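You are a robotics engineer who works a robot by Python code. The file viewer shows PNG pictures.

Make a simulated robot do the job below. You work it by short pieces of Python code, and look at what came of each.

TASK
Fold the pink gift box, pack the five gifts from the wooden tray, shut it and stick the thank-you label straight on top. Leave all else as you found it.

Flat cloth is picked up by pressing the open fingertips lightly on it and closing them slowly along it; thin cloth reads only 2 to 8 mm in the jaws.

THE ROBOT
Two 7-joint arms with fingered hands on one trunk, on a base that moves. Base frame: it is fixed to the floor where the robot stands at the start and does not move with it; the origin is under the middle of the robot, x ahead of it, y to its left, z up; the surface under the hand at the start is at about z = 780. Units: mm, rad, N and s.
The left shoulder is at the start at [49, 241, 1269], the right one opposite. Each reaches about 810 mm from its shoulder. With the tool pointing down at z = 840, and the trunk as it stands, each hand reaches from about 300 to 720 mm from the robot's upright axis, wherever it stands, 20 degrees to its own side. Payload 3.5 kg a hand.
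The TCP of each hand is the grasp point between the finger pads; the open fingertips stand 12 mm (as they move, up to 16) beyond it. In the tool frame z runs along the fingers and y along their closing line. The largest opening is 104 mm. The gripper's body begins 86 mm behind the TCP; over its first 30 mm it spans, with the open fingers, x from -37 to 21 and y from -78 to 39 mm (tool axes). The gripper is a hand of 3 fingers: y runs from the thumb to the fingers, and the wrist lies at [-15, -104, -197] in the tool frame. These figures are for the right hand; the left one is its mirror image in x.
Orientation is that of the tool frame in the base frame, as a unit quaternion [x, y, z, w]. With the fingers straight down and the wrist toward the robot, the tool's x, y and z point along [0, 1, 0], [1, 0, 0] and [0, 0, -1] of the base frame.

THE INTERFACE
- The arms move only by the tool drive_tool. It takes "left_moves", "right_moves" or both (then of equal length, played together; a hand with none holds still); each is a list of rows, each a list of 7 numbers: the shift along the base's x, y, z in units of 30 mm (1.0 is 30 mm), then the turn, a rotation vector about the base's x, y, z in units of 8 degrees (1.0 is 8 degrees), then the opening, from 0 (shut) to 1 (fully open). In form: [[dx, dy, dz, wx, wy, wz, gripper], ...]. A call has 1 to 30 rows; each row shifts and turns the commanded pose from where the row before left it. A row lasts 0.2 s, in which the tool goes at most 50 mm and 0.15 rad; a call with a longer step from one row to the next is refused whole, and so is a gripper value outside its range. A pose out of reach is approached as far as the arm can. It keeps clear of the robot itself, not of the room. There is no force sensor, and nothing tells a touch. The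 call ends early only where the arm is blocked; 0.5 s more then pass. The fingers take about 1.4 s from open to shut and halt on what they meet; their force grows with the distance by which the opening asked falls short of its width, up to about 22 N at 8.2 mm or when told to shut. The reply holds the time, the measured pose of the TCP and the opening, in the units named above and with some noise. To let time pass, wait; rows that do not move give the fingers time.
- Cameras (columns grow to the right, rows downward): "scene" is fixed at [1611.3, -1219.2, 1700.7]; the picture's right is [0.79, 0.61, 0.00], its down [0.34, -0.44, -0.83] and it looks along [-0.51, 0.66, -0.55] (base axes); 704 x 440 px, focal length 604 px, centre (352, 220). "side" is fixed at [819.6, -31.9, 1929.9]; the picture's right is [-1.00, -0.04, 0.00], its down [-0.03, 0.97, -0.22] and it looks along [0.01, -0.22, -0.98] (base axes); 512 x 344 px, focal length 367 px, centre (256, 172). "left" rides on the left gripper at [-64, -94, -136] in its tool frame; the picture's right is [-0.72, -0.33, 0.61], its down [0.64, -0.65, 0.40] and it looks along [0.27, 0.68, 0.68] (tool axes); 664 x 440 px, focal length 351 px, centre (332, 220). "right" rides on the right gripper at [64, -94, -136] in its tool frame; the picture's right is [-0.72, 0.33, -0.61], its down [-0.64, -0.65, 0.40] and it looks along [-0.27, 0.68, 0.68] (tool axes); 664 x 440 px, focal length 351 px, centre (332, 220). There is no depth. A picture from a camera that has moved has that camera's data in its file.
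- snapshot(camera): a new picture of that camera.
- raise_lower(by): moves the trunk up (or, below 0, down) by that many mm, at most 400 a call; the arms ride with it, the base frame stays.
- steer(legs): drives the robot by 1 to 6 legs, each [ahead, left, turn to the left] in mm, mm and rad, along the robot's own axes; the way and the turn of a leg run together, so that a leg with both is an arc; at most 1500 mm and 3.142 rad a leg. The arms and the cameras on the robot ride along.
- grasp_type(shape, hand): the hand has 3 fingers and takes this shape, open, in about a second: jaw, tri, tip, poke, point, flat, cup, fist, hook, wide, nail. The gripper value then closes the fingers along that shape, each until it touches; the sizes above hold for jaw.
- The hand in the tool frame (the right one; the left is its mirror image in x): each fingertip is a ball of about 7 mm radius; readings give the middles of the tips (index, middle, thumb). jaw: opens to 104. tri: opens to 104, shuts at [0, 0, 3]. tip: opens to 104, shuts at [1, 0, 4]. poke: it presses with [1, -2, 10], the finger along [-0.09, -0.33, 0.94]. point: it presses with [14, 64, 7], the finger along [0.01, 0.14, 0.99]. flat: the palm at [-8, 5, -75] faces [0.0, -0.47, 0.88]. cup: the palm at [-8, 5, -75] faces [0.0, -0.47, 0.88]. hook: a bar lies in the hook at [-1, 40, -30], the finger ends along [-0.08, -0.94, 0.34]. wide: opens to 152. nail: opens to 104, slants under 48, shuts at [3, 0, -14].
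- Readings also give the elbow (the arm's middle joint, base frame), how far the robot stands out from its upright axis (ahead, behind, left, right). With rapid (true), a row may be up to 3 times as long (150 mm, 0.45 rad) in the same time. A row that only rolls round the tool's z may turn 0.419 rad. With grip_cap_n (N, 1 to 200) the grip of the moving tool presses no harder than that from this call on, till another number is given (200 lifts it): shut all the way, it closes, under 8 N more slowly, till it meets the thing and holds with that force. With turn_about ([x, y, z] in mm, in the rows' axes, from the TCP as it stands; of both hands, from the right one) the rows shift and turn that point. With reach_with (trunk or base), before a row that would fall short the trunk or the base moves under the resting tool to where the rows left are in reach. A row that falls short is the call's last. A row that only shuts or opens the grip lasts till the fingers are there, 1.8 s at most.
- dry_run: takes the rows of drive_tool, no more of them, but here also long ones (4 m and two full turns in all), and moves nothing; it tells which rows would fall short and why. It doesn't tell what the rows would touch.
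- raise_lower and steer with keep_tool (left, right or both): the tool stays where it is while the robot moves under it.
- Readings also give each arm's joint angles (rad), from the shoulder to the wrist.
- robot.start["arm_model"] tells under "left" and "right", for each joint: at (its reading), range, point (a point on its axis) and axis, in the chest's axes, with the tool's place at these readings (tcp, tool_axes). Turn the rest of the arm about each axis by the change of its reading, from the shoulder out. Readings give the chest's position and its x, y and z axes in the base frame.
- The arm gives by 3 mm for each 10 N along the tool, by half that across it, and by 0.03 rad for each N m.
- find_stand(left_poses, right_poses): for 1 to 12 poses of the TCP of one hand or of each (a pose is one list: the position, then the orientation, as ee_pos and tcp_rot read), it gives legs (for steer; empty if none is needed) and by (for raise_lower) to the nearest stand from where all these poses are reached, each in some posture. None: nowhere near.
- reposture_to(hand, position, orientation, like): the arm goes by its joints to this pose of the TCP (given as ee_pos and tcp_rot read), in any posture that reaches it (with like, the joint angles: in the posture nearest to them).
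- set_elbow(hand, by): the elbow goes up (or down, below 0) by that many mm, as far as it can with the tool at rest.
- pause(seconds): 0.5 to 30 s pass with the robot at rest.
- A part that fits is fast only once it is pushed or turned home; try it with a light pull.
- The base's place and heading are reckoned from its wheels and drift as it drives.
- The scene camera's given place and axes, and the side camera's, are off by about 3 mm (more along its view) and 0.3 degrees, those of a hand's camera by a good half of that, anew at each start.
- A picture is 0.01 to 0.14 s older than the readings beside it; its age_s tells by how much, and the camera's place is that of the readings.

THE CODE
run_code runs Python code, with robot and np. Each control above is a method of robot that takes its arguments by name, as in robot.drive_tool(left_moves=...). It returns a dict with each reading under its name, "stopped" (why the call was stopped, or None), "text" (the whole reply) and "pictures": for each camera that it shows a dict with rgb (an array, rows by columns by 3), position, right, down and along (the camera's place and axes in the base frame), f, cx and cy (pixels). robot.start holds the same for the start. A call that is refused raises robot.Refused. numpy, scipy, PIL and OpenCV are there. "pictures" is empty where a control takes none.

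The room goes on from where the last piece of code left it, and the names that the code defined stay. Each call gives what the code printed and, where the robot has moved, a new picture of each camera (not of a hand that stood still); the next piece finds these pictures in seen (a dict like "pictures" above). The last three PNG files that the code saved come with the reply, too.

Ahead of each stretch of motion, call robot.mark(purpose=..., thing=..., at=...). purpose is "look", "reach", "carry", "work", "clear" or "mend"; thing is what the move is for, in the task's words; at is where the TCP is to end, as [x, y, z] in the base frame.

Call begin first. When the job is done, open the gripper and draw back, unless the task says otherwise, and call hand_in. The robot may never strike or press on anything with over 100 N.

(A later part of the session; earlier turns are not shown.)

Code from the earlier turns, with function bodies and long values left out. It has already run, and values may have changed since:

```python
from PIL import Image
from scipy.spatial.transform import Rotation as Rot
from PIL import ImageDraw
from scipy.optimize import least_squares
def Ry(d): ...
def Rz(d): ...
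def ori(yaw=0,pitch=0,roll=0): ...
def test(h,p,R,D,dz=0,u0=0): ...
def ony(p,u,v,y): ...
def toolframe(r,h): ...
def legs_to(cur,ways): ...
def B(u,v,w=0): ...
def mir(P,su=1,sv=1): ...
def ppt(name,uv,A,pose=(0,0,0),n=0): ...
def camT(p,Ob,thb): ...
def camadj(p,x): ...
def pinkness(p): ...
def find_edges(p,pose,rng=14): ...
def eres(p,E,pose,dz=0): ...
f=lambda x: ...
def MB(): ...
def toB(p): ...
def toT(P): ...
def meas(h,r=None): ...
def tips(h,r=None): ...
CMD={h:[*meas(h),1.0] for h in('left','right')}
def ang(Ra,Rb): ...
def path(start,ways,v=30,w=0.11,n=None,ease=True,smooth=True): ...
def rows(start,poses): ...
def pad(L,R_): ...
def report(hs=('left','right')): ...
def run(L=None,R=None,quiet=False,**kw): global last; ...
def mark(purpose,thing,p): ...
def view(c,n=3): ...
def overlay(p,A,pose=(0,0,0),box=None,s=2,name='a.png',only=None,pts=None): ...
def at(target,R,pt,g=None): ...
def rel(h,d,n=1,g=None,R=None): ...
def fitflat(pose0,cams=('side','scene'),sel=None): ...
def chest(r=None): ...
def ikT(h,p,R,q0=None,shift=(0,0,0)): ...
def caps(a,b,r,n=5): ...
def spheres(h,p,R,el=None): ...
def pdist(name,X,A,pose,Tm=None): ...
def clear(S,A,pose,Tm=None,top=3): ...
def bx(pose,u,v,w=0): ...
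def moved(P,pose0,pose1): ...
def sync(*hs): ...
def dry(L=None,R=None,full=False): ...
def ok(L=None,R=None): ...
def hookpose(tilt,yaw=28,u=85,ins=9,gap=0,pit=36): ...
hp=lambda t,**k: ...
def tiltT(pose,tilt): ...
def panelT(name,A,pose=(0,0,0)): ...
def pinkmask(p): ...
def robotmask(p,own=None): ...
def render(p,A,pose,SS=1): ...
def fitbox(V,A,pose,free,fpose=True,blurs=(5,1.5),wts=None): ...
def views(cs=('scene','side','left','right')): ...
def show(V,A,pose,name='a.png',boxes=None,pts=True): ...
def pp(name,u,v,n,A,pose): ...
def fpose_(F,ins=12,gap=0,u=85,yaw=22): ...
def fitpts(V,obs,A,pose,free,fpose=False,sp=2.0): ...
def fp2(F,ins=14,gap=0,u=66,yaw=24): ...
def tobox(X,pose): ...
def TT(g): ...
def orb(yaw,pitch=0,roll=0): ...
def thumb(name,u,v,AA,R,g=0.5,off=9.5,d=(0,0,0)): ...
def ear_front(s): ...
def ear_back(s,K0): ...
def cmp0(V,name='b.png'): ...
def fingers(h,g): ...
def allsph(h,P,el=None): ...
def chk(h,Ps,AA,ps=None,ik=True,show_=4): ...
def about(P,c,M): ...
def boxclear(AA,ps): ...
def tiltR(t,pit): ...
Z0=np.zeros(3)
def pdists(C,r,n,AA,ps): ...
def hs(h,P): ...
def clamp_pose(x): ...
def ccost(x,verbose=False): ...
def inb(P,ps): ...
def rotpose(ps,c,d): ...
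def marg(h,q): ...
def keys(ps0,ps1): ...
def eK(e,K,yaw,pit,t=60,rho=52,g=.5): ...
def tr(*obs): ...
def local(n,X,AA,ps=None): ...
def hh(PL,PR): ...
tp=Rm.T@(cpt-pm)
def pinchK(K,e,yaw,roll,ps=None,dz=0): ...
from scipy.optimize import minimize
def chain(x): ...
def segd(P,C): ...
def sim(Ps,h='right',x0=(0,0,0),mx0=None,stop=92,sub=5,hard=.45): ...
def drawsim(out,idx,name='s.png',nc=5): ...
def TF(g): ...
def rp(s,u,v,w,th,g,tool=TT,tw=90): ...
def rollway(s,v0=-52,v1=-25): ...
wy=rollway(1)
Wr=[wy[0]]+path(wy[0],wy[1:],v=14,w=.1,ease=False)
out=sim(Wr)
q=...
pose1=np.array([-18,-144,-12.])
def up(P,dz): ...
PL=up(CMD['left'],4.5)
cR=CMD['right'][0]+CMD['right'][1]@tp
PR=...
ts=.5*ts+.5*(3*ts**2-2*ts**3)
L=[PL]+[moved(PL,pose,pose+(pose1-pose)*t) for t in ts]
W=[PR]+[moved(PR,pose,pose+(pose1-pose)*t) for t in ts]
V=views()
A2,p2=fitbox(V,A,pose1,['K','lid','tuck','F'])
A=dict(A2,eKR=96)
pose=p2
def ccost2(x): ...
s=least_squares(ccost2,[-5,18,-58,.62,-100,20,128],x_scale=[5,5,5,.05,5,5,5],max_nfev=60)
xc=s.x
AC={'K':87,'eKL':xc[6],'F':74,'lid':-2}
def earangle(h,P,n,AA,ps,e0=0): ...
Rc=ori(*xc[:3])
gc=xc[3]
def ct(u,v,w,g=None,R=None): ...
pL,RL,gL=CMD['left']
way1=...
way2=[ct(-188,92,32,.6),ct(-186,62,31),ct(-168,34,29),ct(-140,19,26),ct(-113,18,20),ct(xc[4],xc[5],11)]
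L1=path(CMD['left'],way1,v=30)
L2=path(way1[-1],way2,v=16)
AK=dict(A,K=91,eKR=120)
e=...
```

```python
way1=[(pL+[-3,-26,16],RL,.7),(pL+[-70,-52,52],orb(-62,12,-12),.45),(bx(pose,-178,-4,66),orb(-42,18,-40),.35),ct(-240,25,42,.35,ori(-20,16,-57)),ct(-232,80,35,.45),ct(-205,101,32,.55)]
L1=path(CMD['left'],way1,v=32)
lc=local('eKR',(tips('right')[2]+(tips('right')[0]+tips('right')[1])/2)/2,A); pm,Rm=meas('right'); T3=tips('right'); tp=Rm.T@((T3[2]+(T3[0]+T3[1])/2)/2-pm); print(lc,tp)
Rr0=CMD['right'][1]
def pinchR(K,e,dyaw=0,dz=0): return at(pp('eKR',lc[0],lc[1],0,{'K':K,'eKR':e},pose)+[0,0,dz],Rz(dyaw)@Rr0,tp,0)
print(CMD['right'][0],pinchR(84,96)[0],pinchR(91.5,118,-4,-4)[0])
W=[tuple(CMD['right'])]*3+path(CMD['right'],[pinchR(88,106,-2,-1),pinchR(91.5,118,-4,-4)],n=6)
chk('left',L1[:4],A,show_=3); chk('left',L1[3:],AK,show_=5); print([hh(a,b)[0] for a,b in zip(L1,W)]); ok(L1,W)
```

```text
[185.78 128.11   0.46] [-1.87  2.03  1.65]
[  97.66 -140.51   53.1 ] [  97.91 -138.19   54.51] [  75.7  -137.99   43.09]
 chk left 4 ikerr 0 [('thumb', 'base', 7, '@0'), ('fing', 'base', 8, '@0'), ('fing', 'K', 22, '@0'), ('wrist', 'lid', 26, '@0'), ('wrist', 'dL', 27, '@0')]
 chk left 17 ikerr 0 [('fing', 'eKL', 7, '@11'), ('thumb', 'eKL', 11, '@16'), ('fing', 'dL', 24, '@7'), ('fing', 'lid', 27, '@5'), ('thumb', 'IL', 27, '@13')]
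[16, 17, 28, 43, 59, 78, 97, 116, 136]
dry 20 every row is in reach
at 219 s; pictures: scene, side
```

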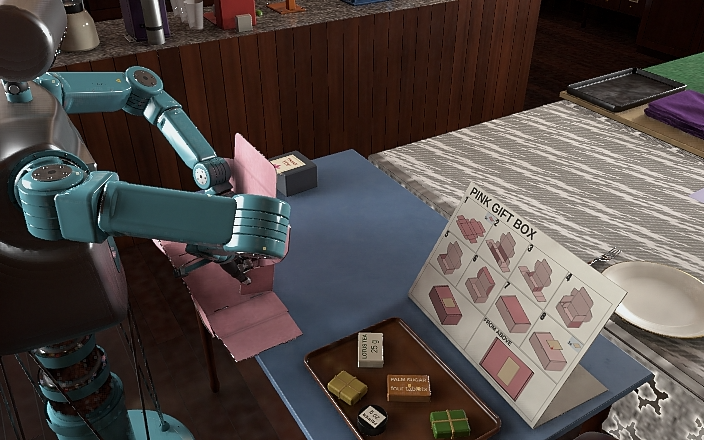

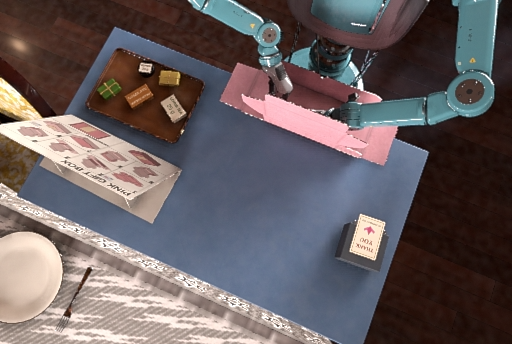

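```python
W=[tuple(CMD['right'])]*2+path(CMD['right'],[pinchR(88,104,0,-2),pinchR(91.5,118,0,-4.5)],n=7)
mark('reach','left back ear of the pink gift box',L1[-1][0]); run(L1[:11],W)
V=views(); A2,p2=fitbox(V,AK,pose,['K','lid','tuck','F','eKL','dL']); show(V,A2,p2,boxes={'scene':(100,60,420,380)}); print(local('eKR',tips('right'),A2,p2).round(1))
```

```text
left p [-191.3 -168.    65.2] err [ 0.3 -0.9 -0.8] rot [ 0.1 -0.3 -0. ] w 38.7 q [ 0.76  1.15 -1.32  1.75  2.62 -0.58 -1.18]
   tips [[-168.5, -154.9, 74.1], [-176.6, -143.6, 63.9], [-207.2, -187.7, 55.0]] tool [[-6.2, 26.7, 4.0], [11.0, 25.9, 4.0], [-0.6, -27.2, 2.8]] elb [-515. -381.  322.]
right p [  75.3 -135.9   45.3] err [-0.6  2.   2.7] rot [ 0.1 -0.2  0.1] w 7.8 q [ 1.51  0.62 -2.2   2.17  0.14 -0.9   1.  ]
   tips [[66.6, -135.3, 42.1], [73.4, -122.4, 46.2], [77.5, -140.7, 43.9]] tool [[4.2, 8.1, 1.8], [-10.9, 7.7, 3.1], [3.6, -4.0, 0.1]] elb [ 384. -209.  377.]
pose [ -20.4 -159.5   -1.6] {'K': 92.5, 'lid': -1.8, 'F': 73.2, 'tuck': 3.2, 'eFL': -6.0, 'eFR': -5.9, 'eKR': 120.0, 'eKL': 1.7, 'dL': 2.0, 'dR': 0.0}
[[191.  124.9   7.4]
 [176.3 128.5   8.5]
 [189.9 127.   -4.6]]
at 222 s; pictures: scene, right, left, side, a.png, l.png, r.png
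```

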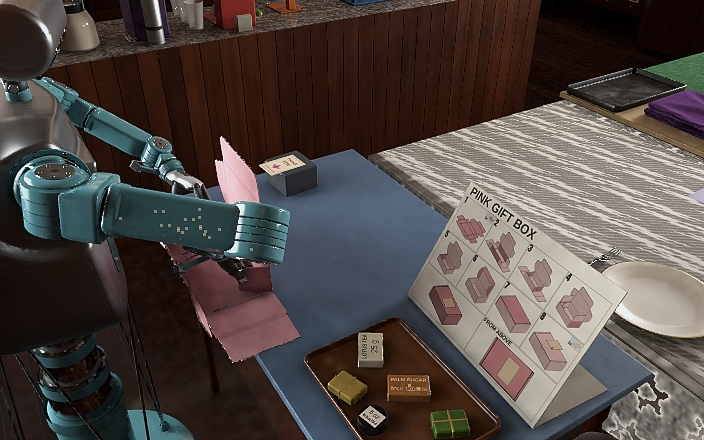

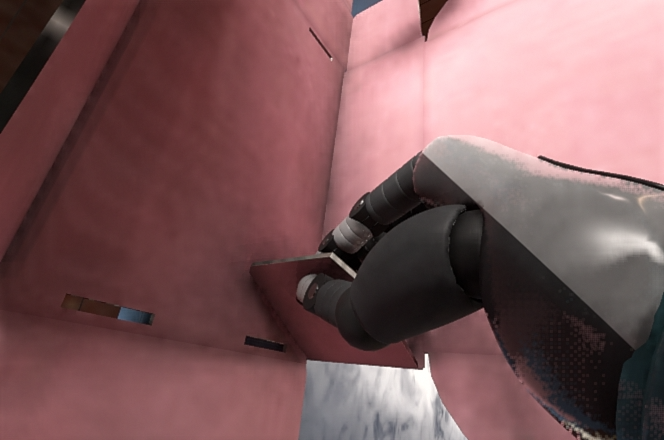

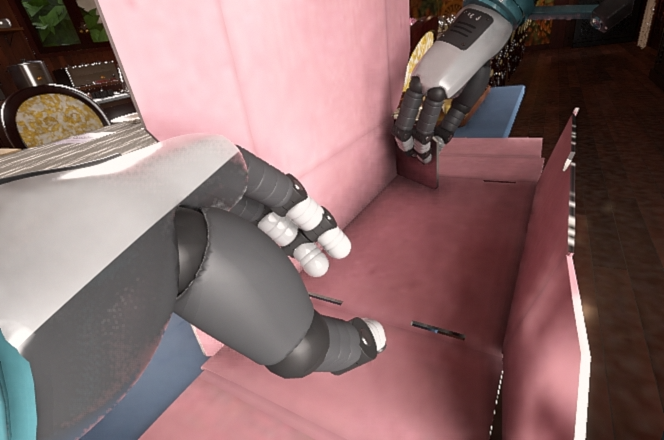

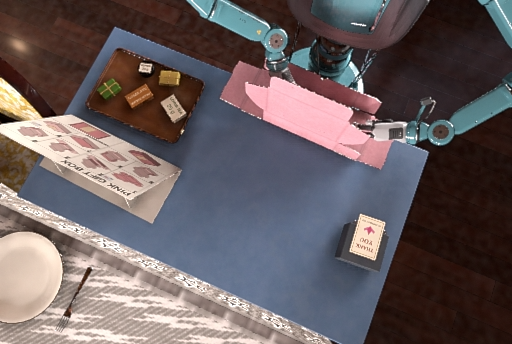

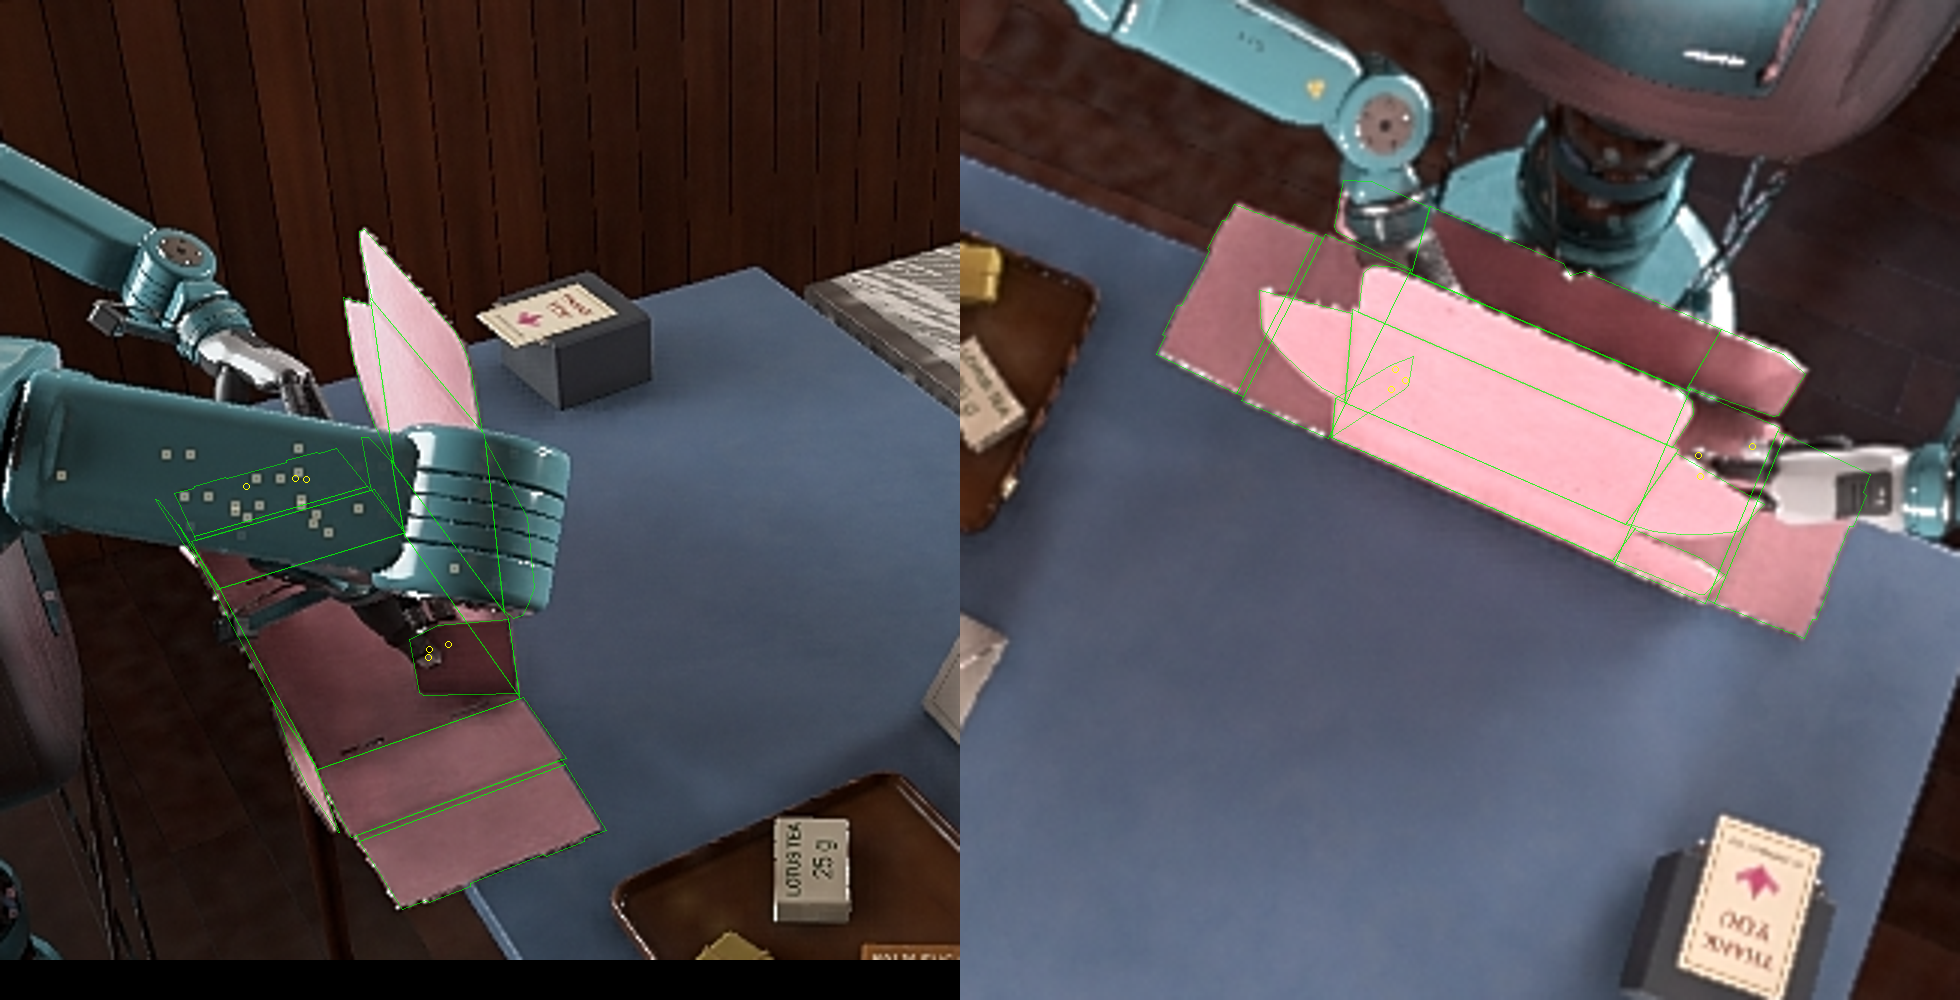

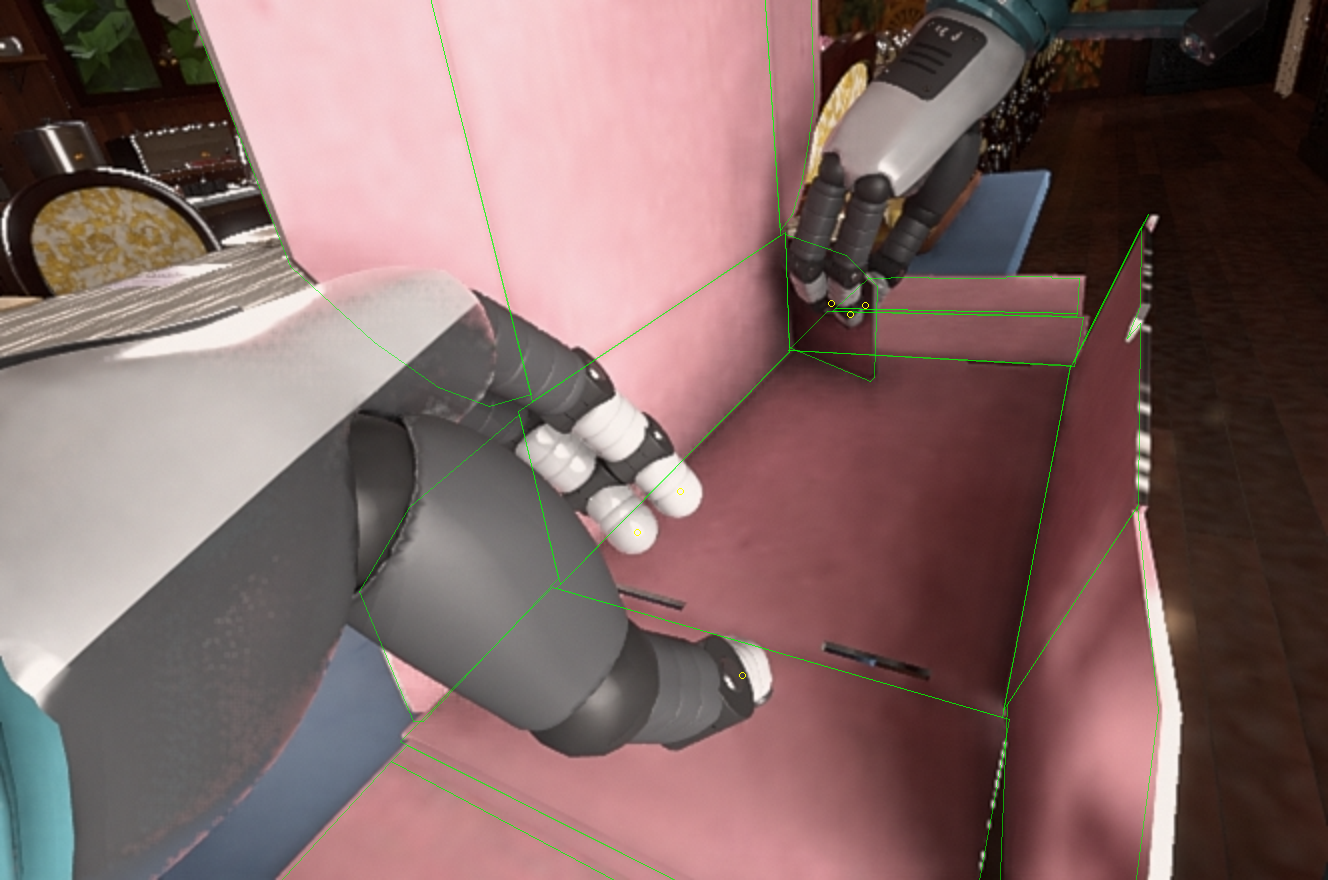

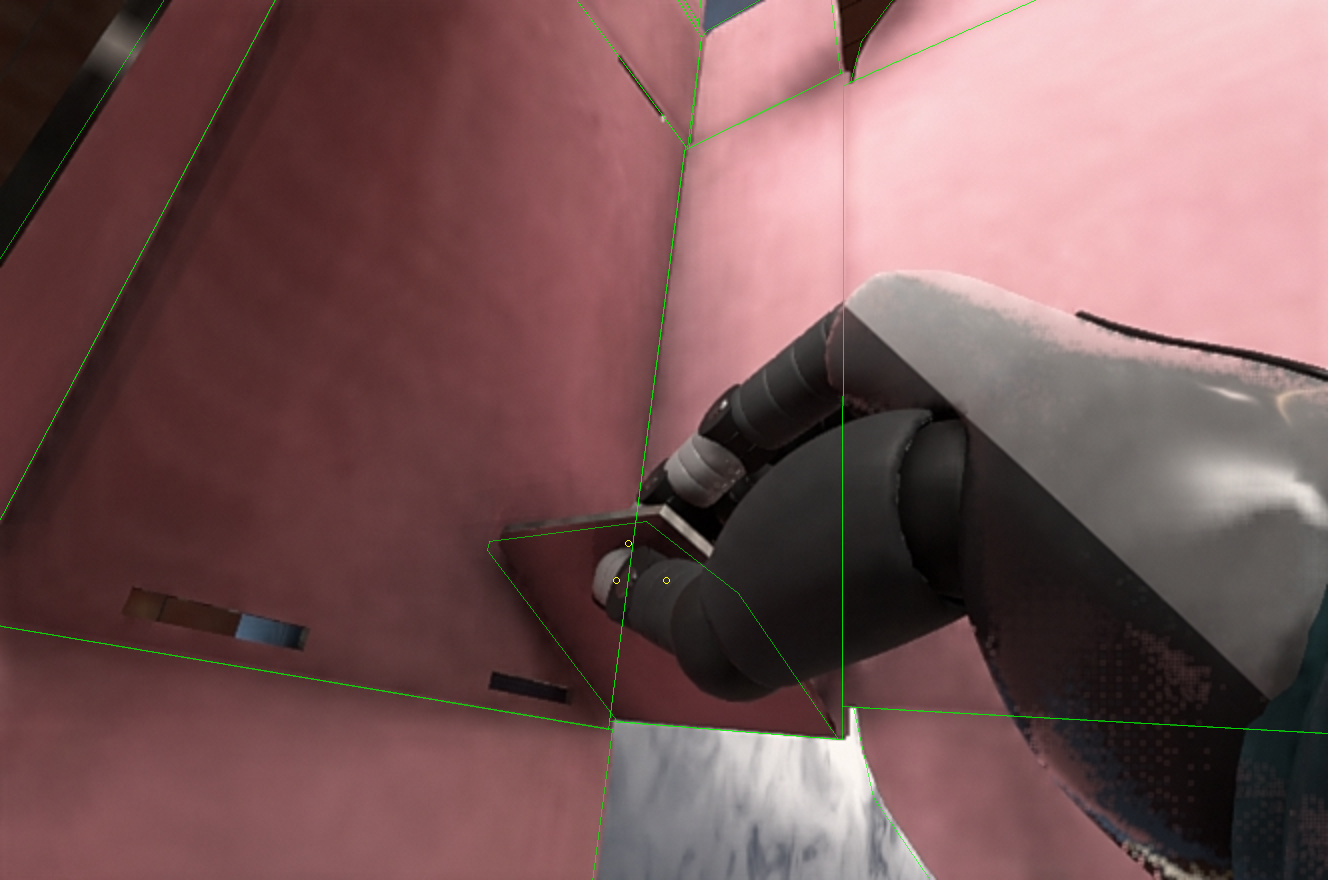

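```python
A=dict(A2,eKR=122); pose=p2
way1=[ct(-243,25,42,.35,ori(-20,16,-57)),ct(-235,80,35,.45),ct(-208,101,32,.55)]
way2=[ct(-188,93,32,.6),ct(-186,62,31,.66),ct(-168,34,29,.7),ct(-150,23,27,.72)]
L1=path(CMD['left'],way1,v=28,ease=False); L2=path(way1[-1],way2,v=17,ease=False)
chk('left',L1,A,show_=3); W=[up(CMD['right'],-2)]
mark('work','left back ear of the pink gift box',L2[-1][0])
if ok(L1+L2,W): run(L1+L2,W)
e=earangle('left',CMD['left'],'eKL',A,pose,30); print(e)
V=views(); A2,p2=fitbox(V,dict(A,eKL=e),pose,['K','lid','F','eKL']); show(V,A2,p2,boxes={'scene':(100,60,420,380)})
```

```text
chk left 8 ikerr 0 [('fing', 'eKL', 9, '@2'), ('thumb', 'eKL', 13, '@7'), ('thumb', 'IL', 26, '@5')]
dry 15 every row is in reach
left p [-163.3  -88.3   40.6] err [ 0.7  1.5 -0.4] rot [0.3 0.  0.1] w 76.3 q [ 0.24  0.7  -0.57  1.45  2.4  -0.64 -0.84]
   tips [[-149.4, -49.4, 56.7], [-155.8, -43.2, 41.9], [-170.0, -132.5, 25.5]] tool [[-6.2, 43.7, 3.6], [11.0, 44.1, 4.5], [0.6, -47.2, 2.5]] elb [-432. -419.  199.]
right p [  74.6 -136.8   43.7] err [-1.3  1.2  3.1] rot [ 0.1 -0.1  0.1] w 6.4 q [ 1.51  0.62 -2.19  2.18  0.14 -0.9   1.01]
   tips [[64.7, -139.8, 37.9], [71.3, -121.1, 44.6], [78.3, -139.5, 43.4]] tool [[8.7, 7.5, 2.9], [-12.1, 9.8, 3.6], [0.9, -4.5, 0.0]] elb [ 384. -210.  375.]
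76.0
pose [ -12.9 -178.3   12. ] {'K': 100.8, 'lid': -10.0, 'F': 59.7, 'tuck': 3.2, 'eFL': -6.0, 'eFR': -5.9, 'eKR': 122.0, 'eKL': 56.0, 'dL': 2.0, 'dR': 0.0}
at 226 s; pictures: scene, left, side, a.png, l.png, r.png
```

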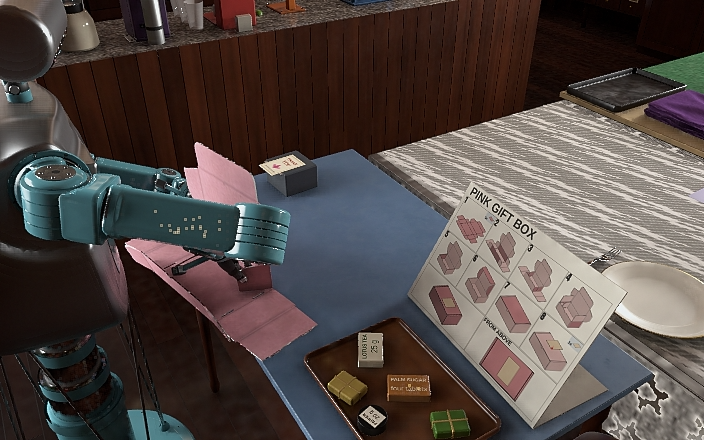

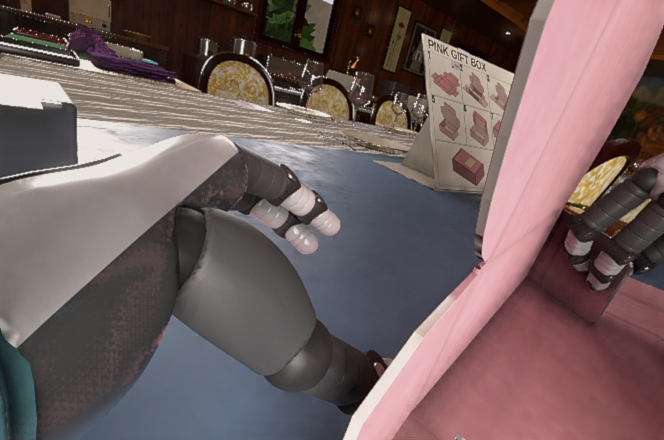

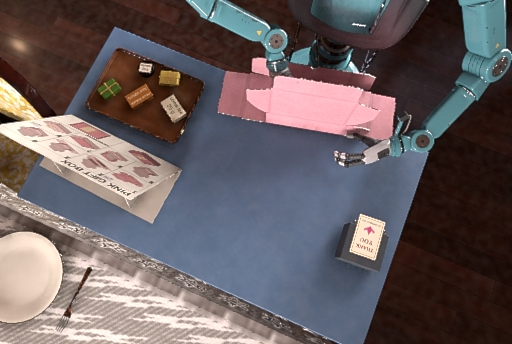

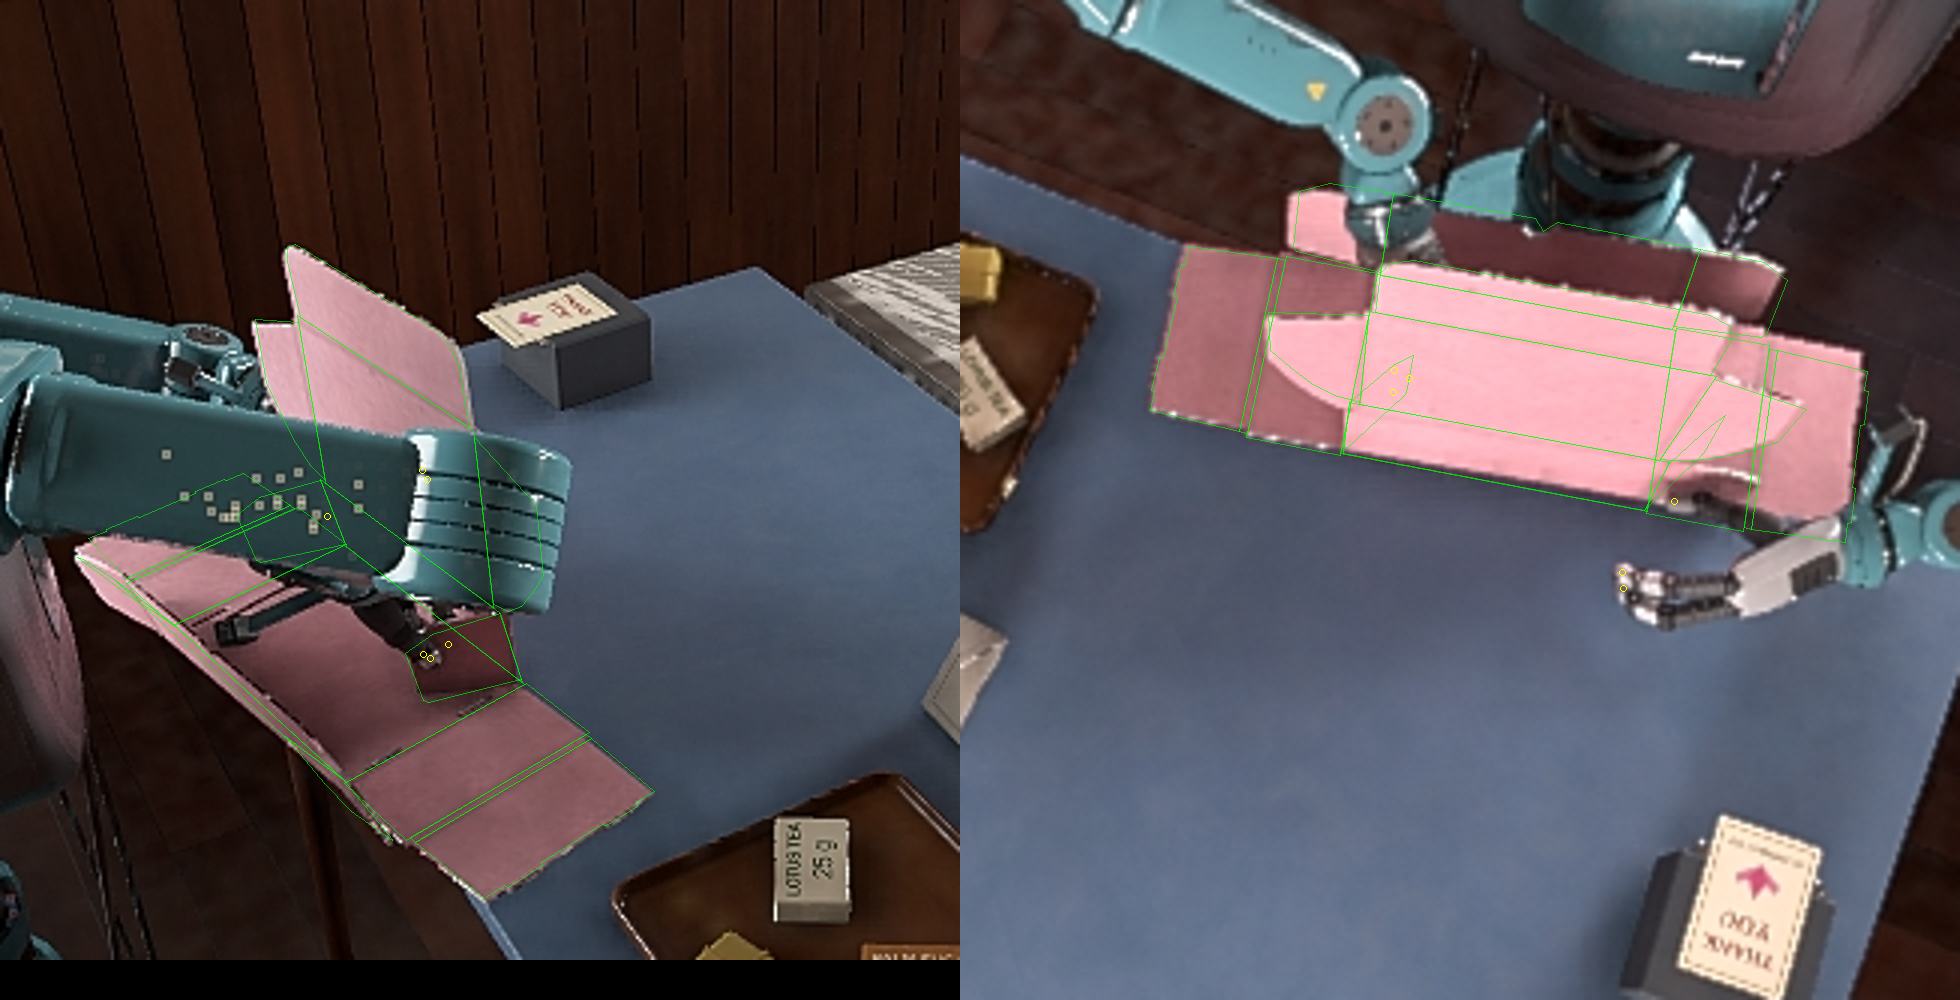

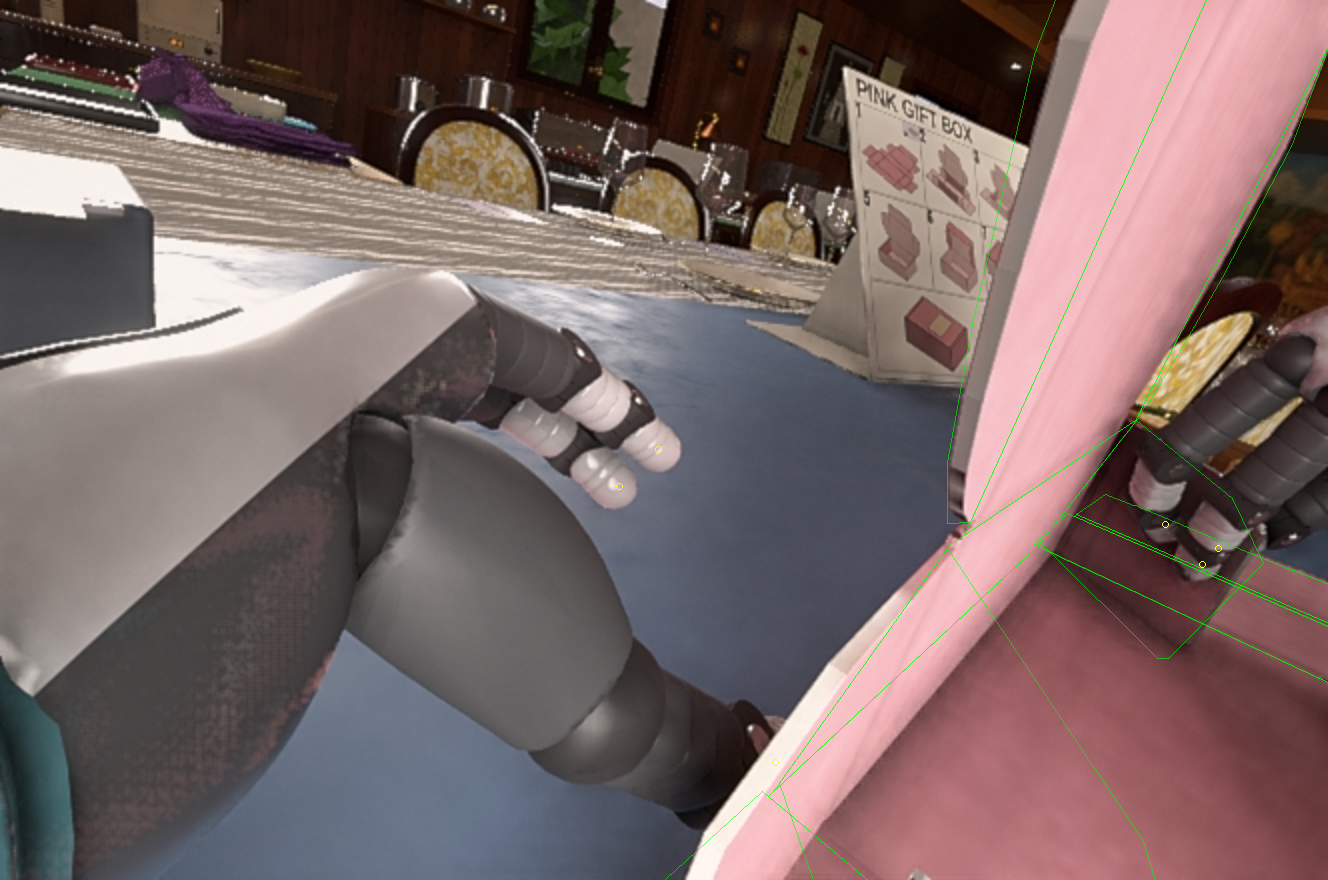

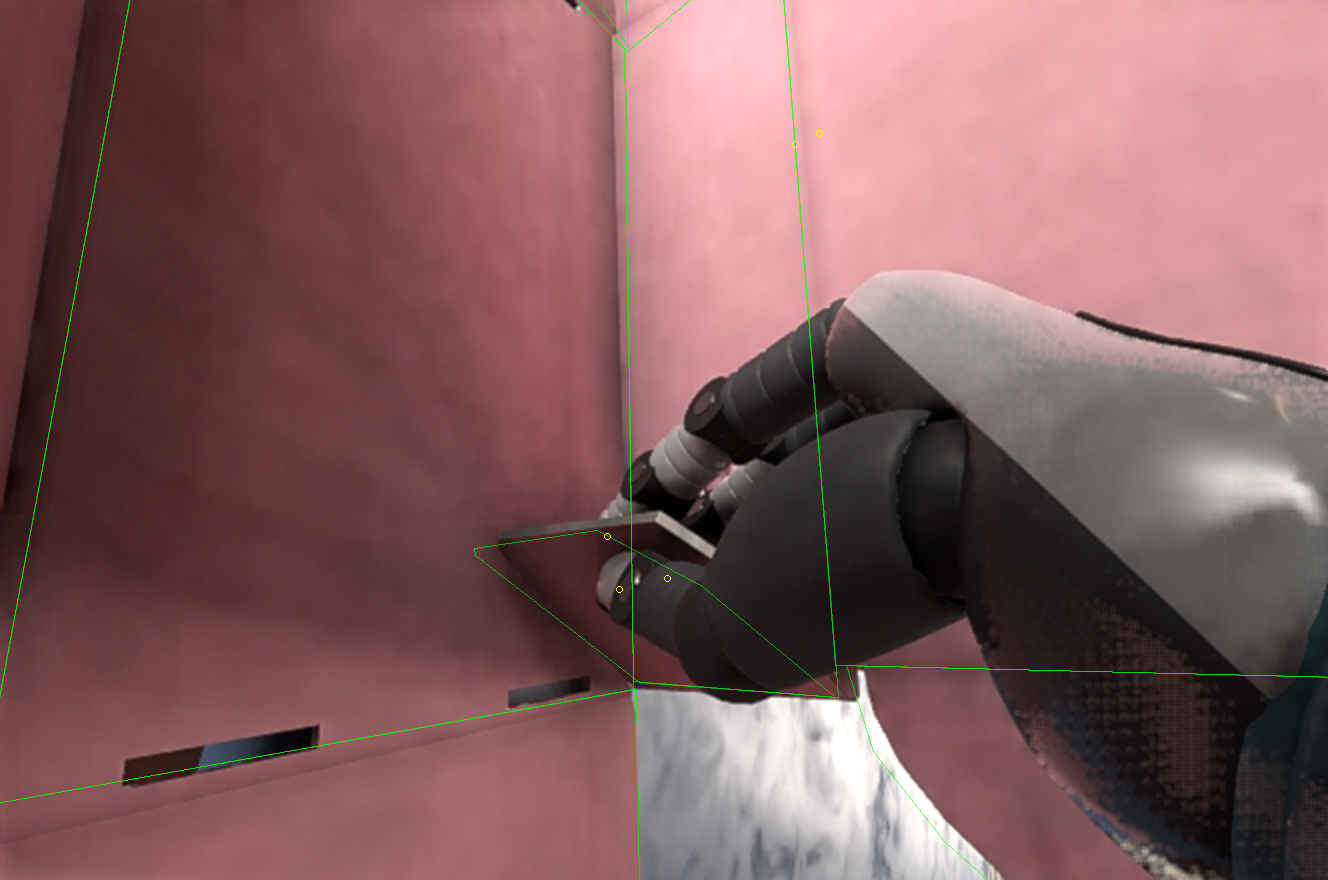

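```python
V=views(); A2,p2=fitbox(V,dict(A,eKL=15),np.array([-10,-182,14.]),['K','lid','F','eKL','dL']); show(V,A2,p2,boxes={'scene':(100,60,420,380)}); print(local('eKR',tips('right'),A2,p2).round(1)); print([tobox(t,p2).round(1).tolist() for t in tips('left')])
```

```text
pose [  -7.7 -187.1   13.5] {'K': 89.7, 'lid': 3.2, 'F': 76.2, 'tuck': 3.2, 'eFL': -6.0, 'eFR': -5.9, 'eKR': 122.0, 'eKL': 5.5, 'dL': 3.2, 'dR': 0.0}
[[193.5 118.1   9.4]
 [173.7 124.9   9. ]
 [188.9 123.6  -3.4]]
[[-105.6, 167.0, 56.7], [-110.3, 174.5, 41.9], [-145.0, 91.0, 25.5]]
at 226 s; pictures: a.png, l.png, r.png
```

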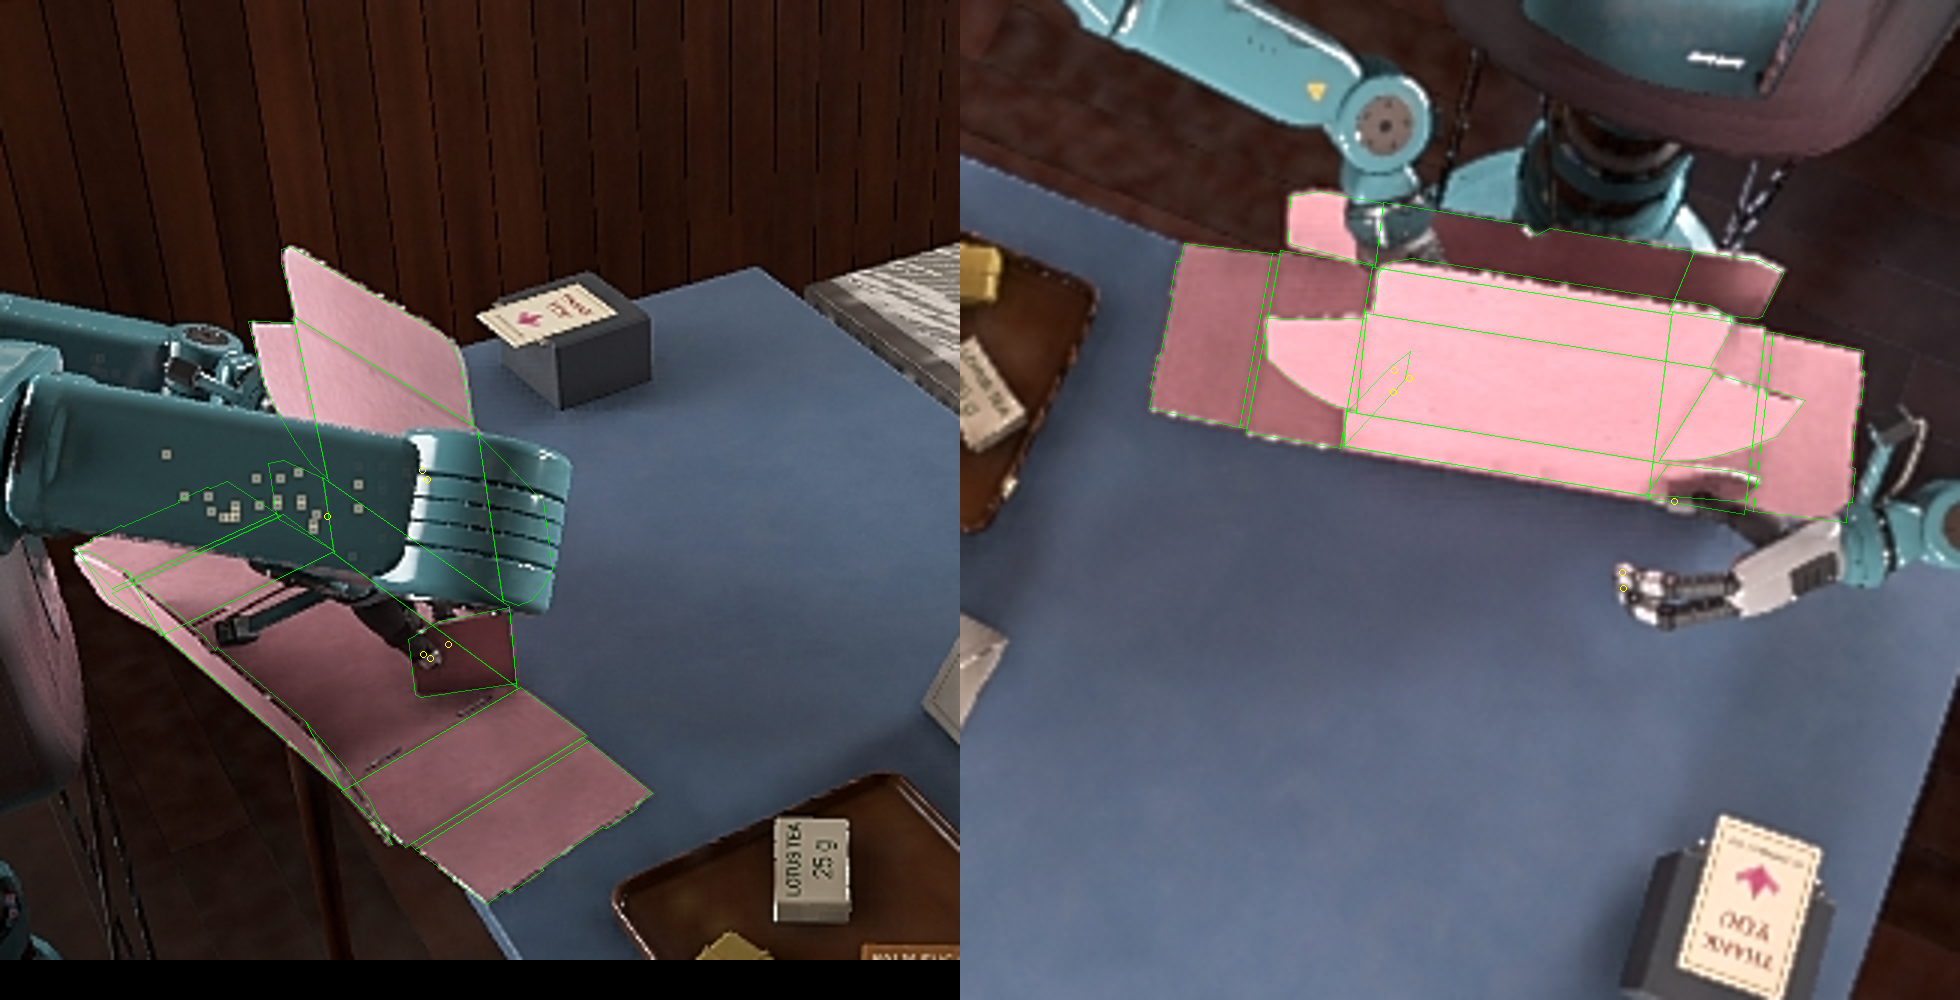

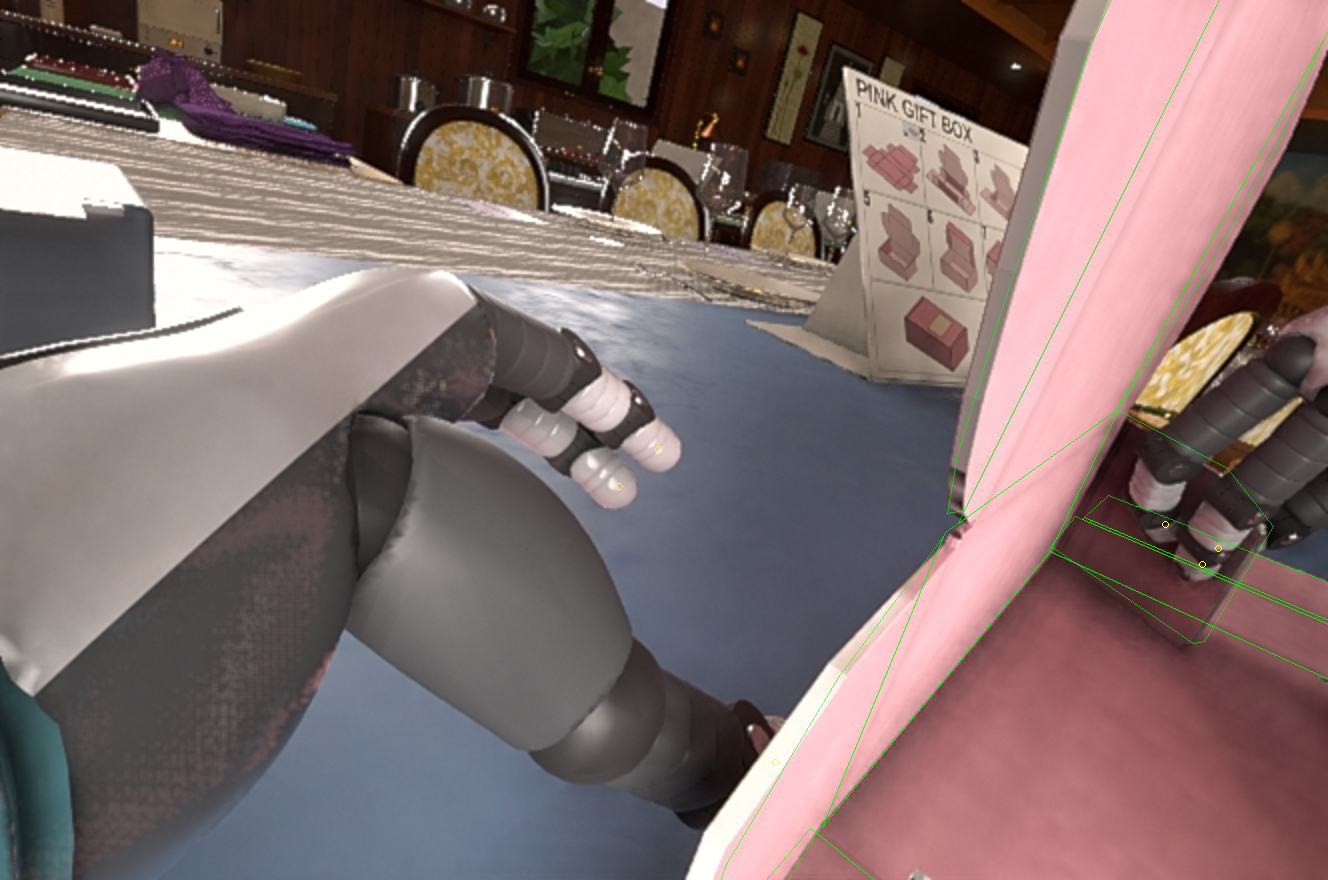

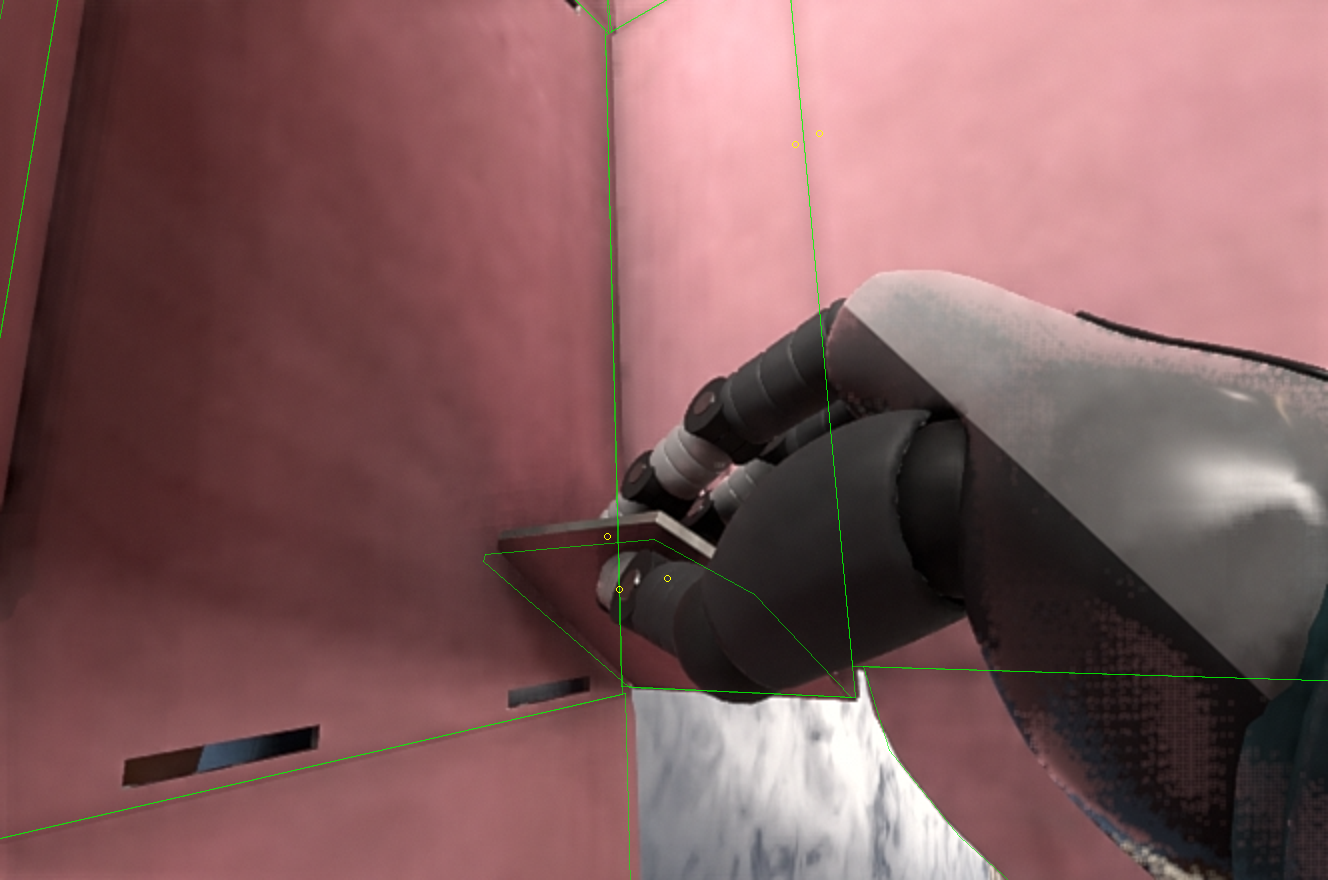

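```python
A=dict(A2,eKR=126,K=91,lid=0); pose=p2
pinc=tobox(meas('right')[0],pose); pose1=rotpose(pose,pinc[:2],-20); print(pinc,pose1)
def lb(u,v,w,R,g,ps=None): return inb((np.array([u,v,w],float),R,g),pose if ps is None else ps)
Rpush=ori(-52,6,0); vv=40
while pdists(*hs('left',(np.array([-80,vv,20.]),Rpush,.7))[1:],'K',A,Z0)[0].min()<0: vv-=1
print(vv); chk('left',[lb(-80,vv,20,Rpush,.7)],A,ik=False)
pc,Rc0,_=CMD['left']
way=[(pc+Rz(pose[2])@[-55,8,6],Rc0,.55),(pc+Rz(pose[2])@[-112,-12,14],Rc0,.35),ct(-245,35,42,.3,ori(-25,16,-55)),lb(-185,-2,64,ori(-42,16,-36),.35),lb(-108,vv-22,48,ori(-52,8,-6),.6),lb(-80,vv-6,22,Rpush,.7)]
L1=path(CMD['left'],way,v=32); chk('left',L1,A,show_=4)
L2=[lb(-80,vv,20,Rpush,.7,pose+(pose1-pose)*0 if False else rotpose(pose,pinc[:2],-20*t)) for t in(.08,.25,.45,.65,.83,.95,1)]
print(boxclear(A,pose1)); ok(L1+L2)
```

```text
[91.82 29.7  43.7 ] [ -20.   -155.89   -6.48]
26
 chk left 1 ikerr 0 [('fing', 'K', 0, '@0'), ('thumb', 'base', 2, '@0'), ('fing', 'base', 11, '@0'), ('fing', 'lid', 21, '@0'), ('palm', 'lid', 23, '@0')]
 chk left 18 ikerr 0 [('fing', 'eKL', 1, '@8'), ('thumb', 'base', 4, '@17'), ('fing', 'K', 6, '@17'), ('thumb', 'eKL', 11, '@0'), ('fing', 'base', 13, '@17'), ('fing', 'lid', 21, '@15')]
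{'block': 175, 'label': 150, 'tray': 44, 'card': 284}
dry 25 every row is in reach
at 226 s; pictures: scene, side
```

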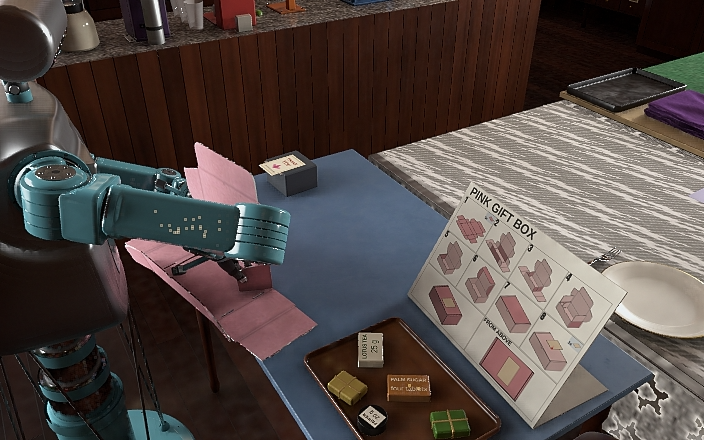

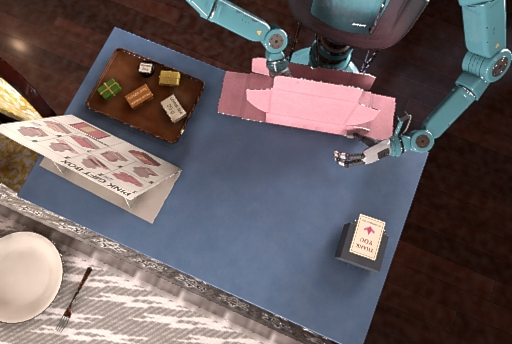

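```python
way=[(pc+Rz(pose[2])@[-58,8,6],Rc0,.55),(pc+Rz(pose[2])@[-126,-10,14],Rc0,.35),ct(-258,30,42,.3,ori(-25,16,-55)),lb(-190,-6,66,ori(-42,16,-36),.35),lb(-108,vv-22,52,ori(-52,8,-6),.6),lb(-80,vv-6,27,Rpush,.7)]
L1=path(CMD['left'],way,v=32); chk('left',L1,A,show_=4)
L2=[lb(-80,vv,25,Rpush,.7,rotpose(pose,pinc[:2],-21*t)) for t in(.08,.25,.45,.65,.83,.95,1)]
L3=path(L2[-1],[lb(-55,17,21,ori(-56,0,0),.8,pose1),lb(-48,17,6,ori(-56,0,0),.8,pose1)],n=5)
mark('mend','pink gift box (push it back onto the table and pin it)',L3[-1][0])
if ok(L1+L2+L3): run(L1+L2+L3)
V=views(); A2,p2=fitbox(V,A,pose1,['K','lid','F','eKL','dL']); show(V,A2,p2,boxes={'scene':(100,60,420,380)}); print(local('eKR',tips('right'),A2,p2).round(1)); print([tobox(t,p2).round(1).tolist() for t in tips('left')])
```

```text
chk left 19 ikerr 0 [('fing', 'K', 6, '@18'), ('fing', 'eKL', 9, '@9'), ('thumb', 'base', 9, '@18'), ('thumb', 'eKL', 10, '@0'), ('fing', 'lid', 18, '@17'), ('fing', 'base', 18, '@18')]
dry 31 every row is in reach
left p [ -64.9 -130.5   13. ] err [0.9 3.1 7. ] rot [ 0.8 -0.3 -0. ] w 81.7 q [ 0.48  0.48 -0.85  1.88  0.73 -1.09 -0.23]
   tips [[-19.9, -113.6, 8.7], [-29.2, -99.1, 10.0], [-110.9, -153.9, 9.4]] tool [[-5.8, 47.7, 4.7], [11.4, 46.1, 3.6], [0.5, -51.6, 3.1]] elb [-372. -355.  188.]
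pose [ -29.8 -149.8   -3.8] {'K': 93.2, 'lid': -1.7, 'F': 72.4, 'tuck': 3.2, 'eFL': -6.0, 'eFR': -5.9, 'eKR': 126.0, 'eKL': 10.2, 'dL': 3.5, 'dR': 0.0}
[[189.3 122.7  -9.5]
 [174.7 126.5  -5.1]
 [183.9 126.6 -20.1]]
[[7.5, 36.8, 8.7], [-2.8, 50.7, 10.0], [-80.6, -9.4, 9.4]]
at 234 s; pictures: scene, left, side, a.png, l.png, r.png
```

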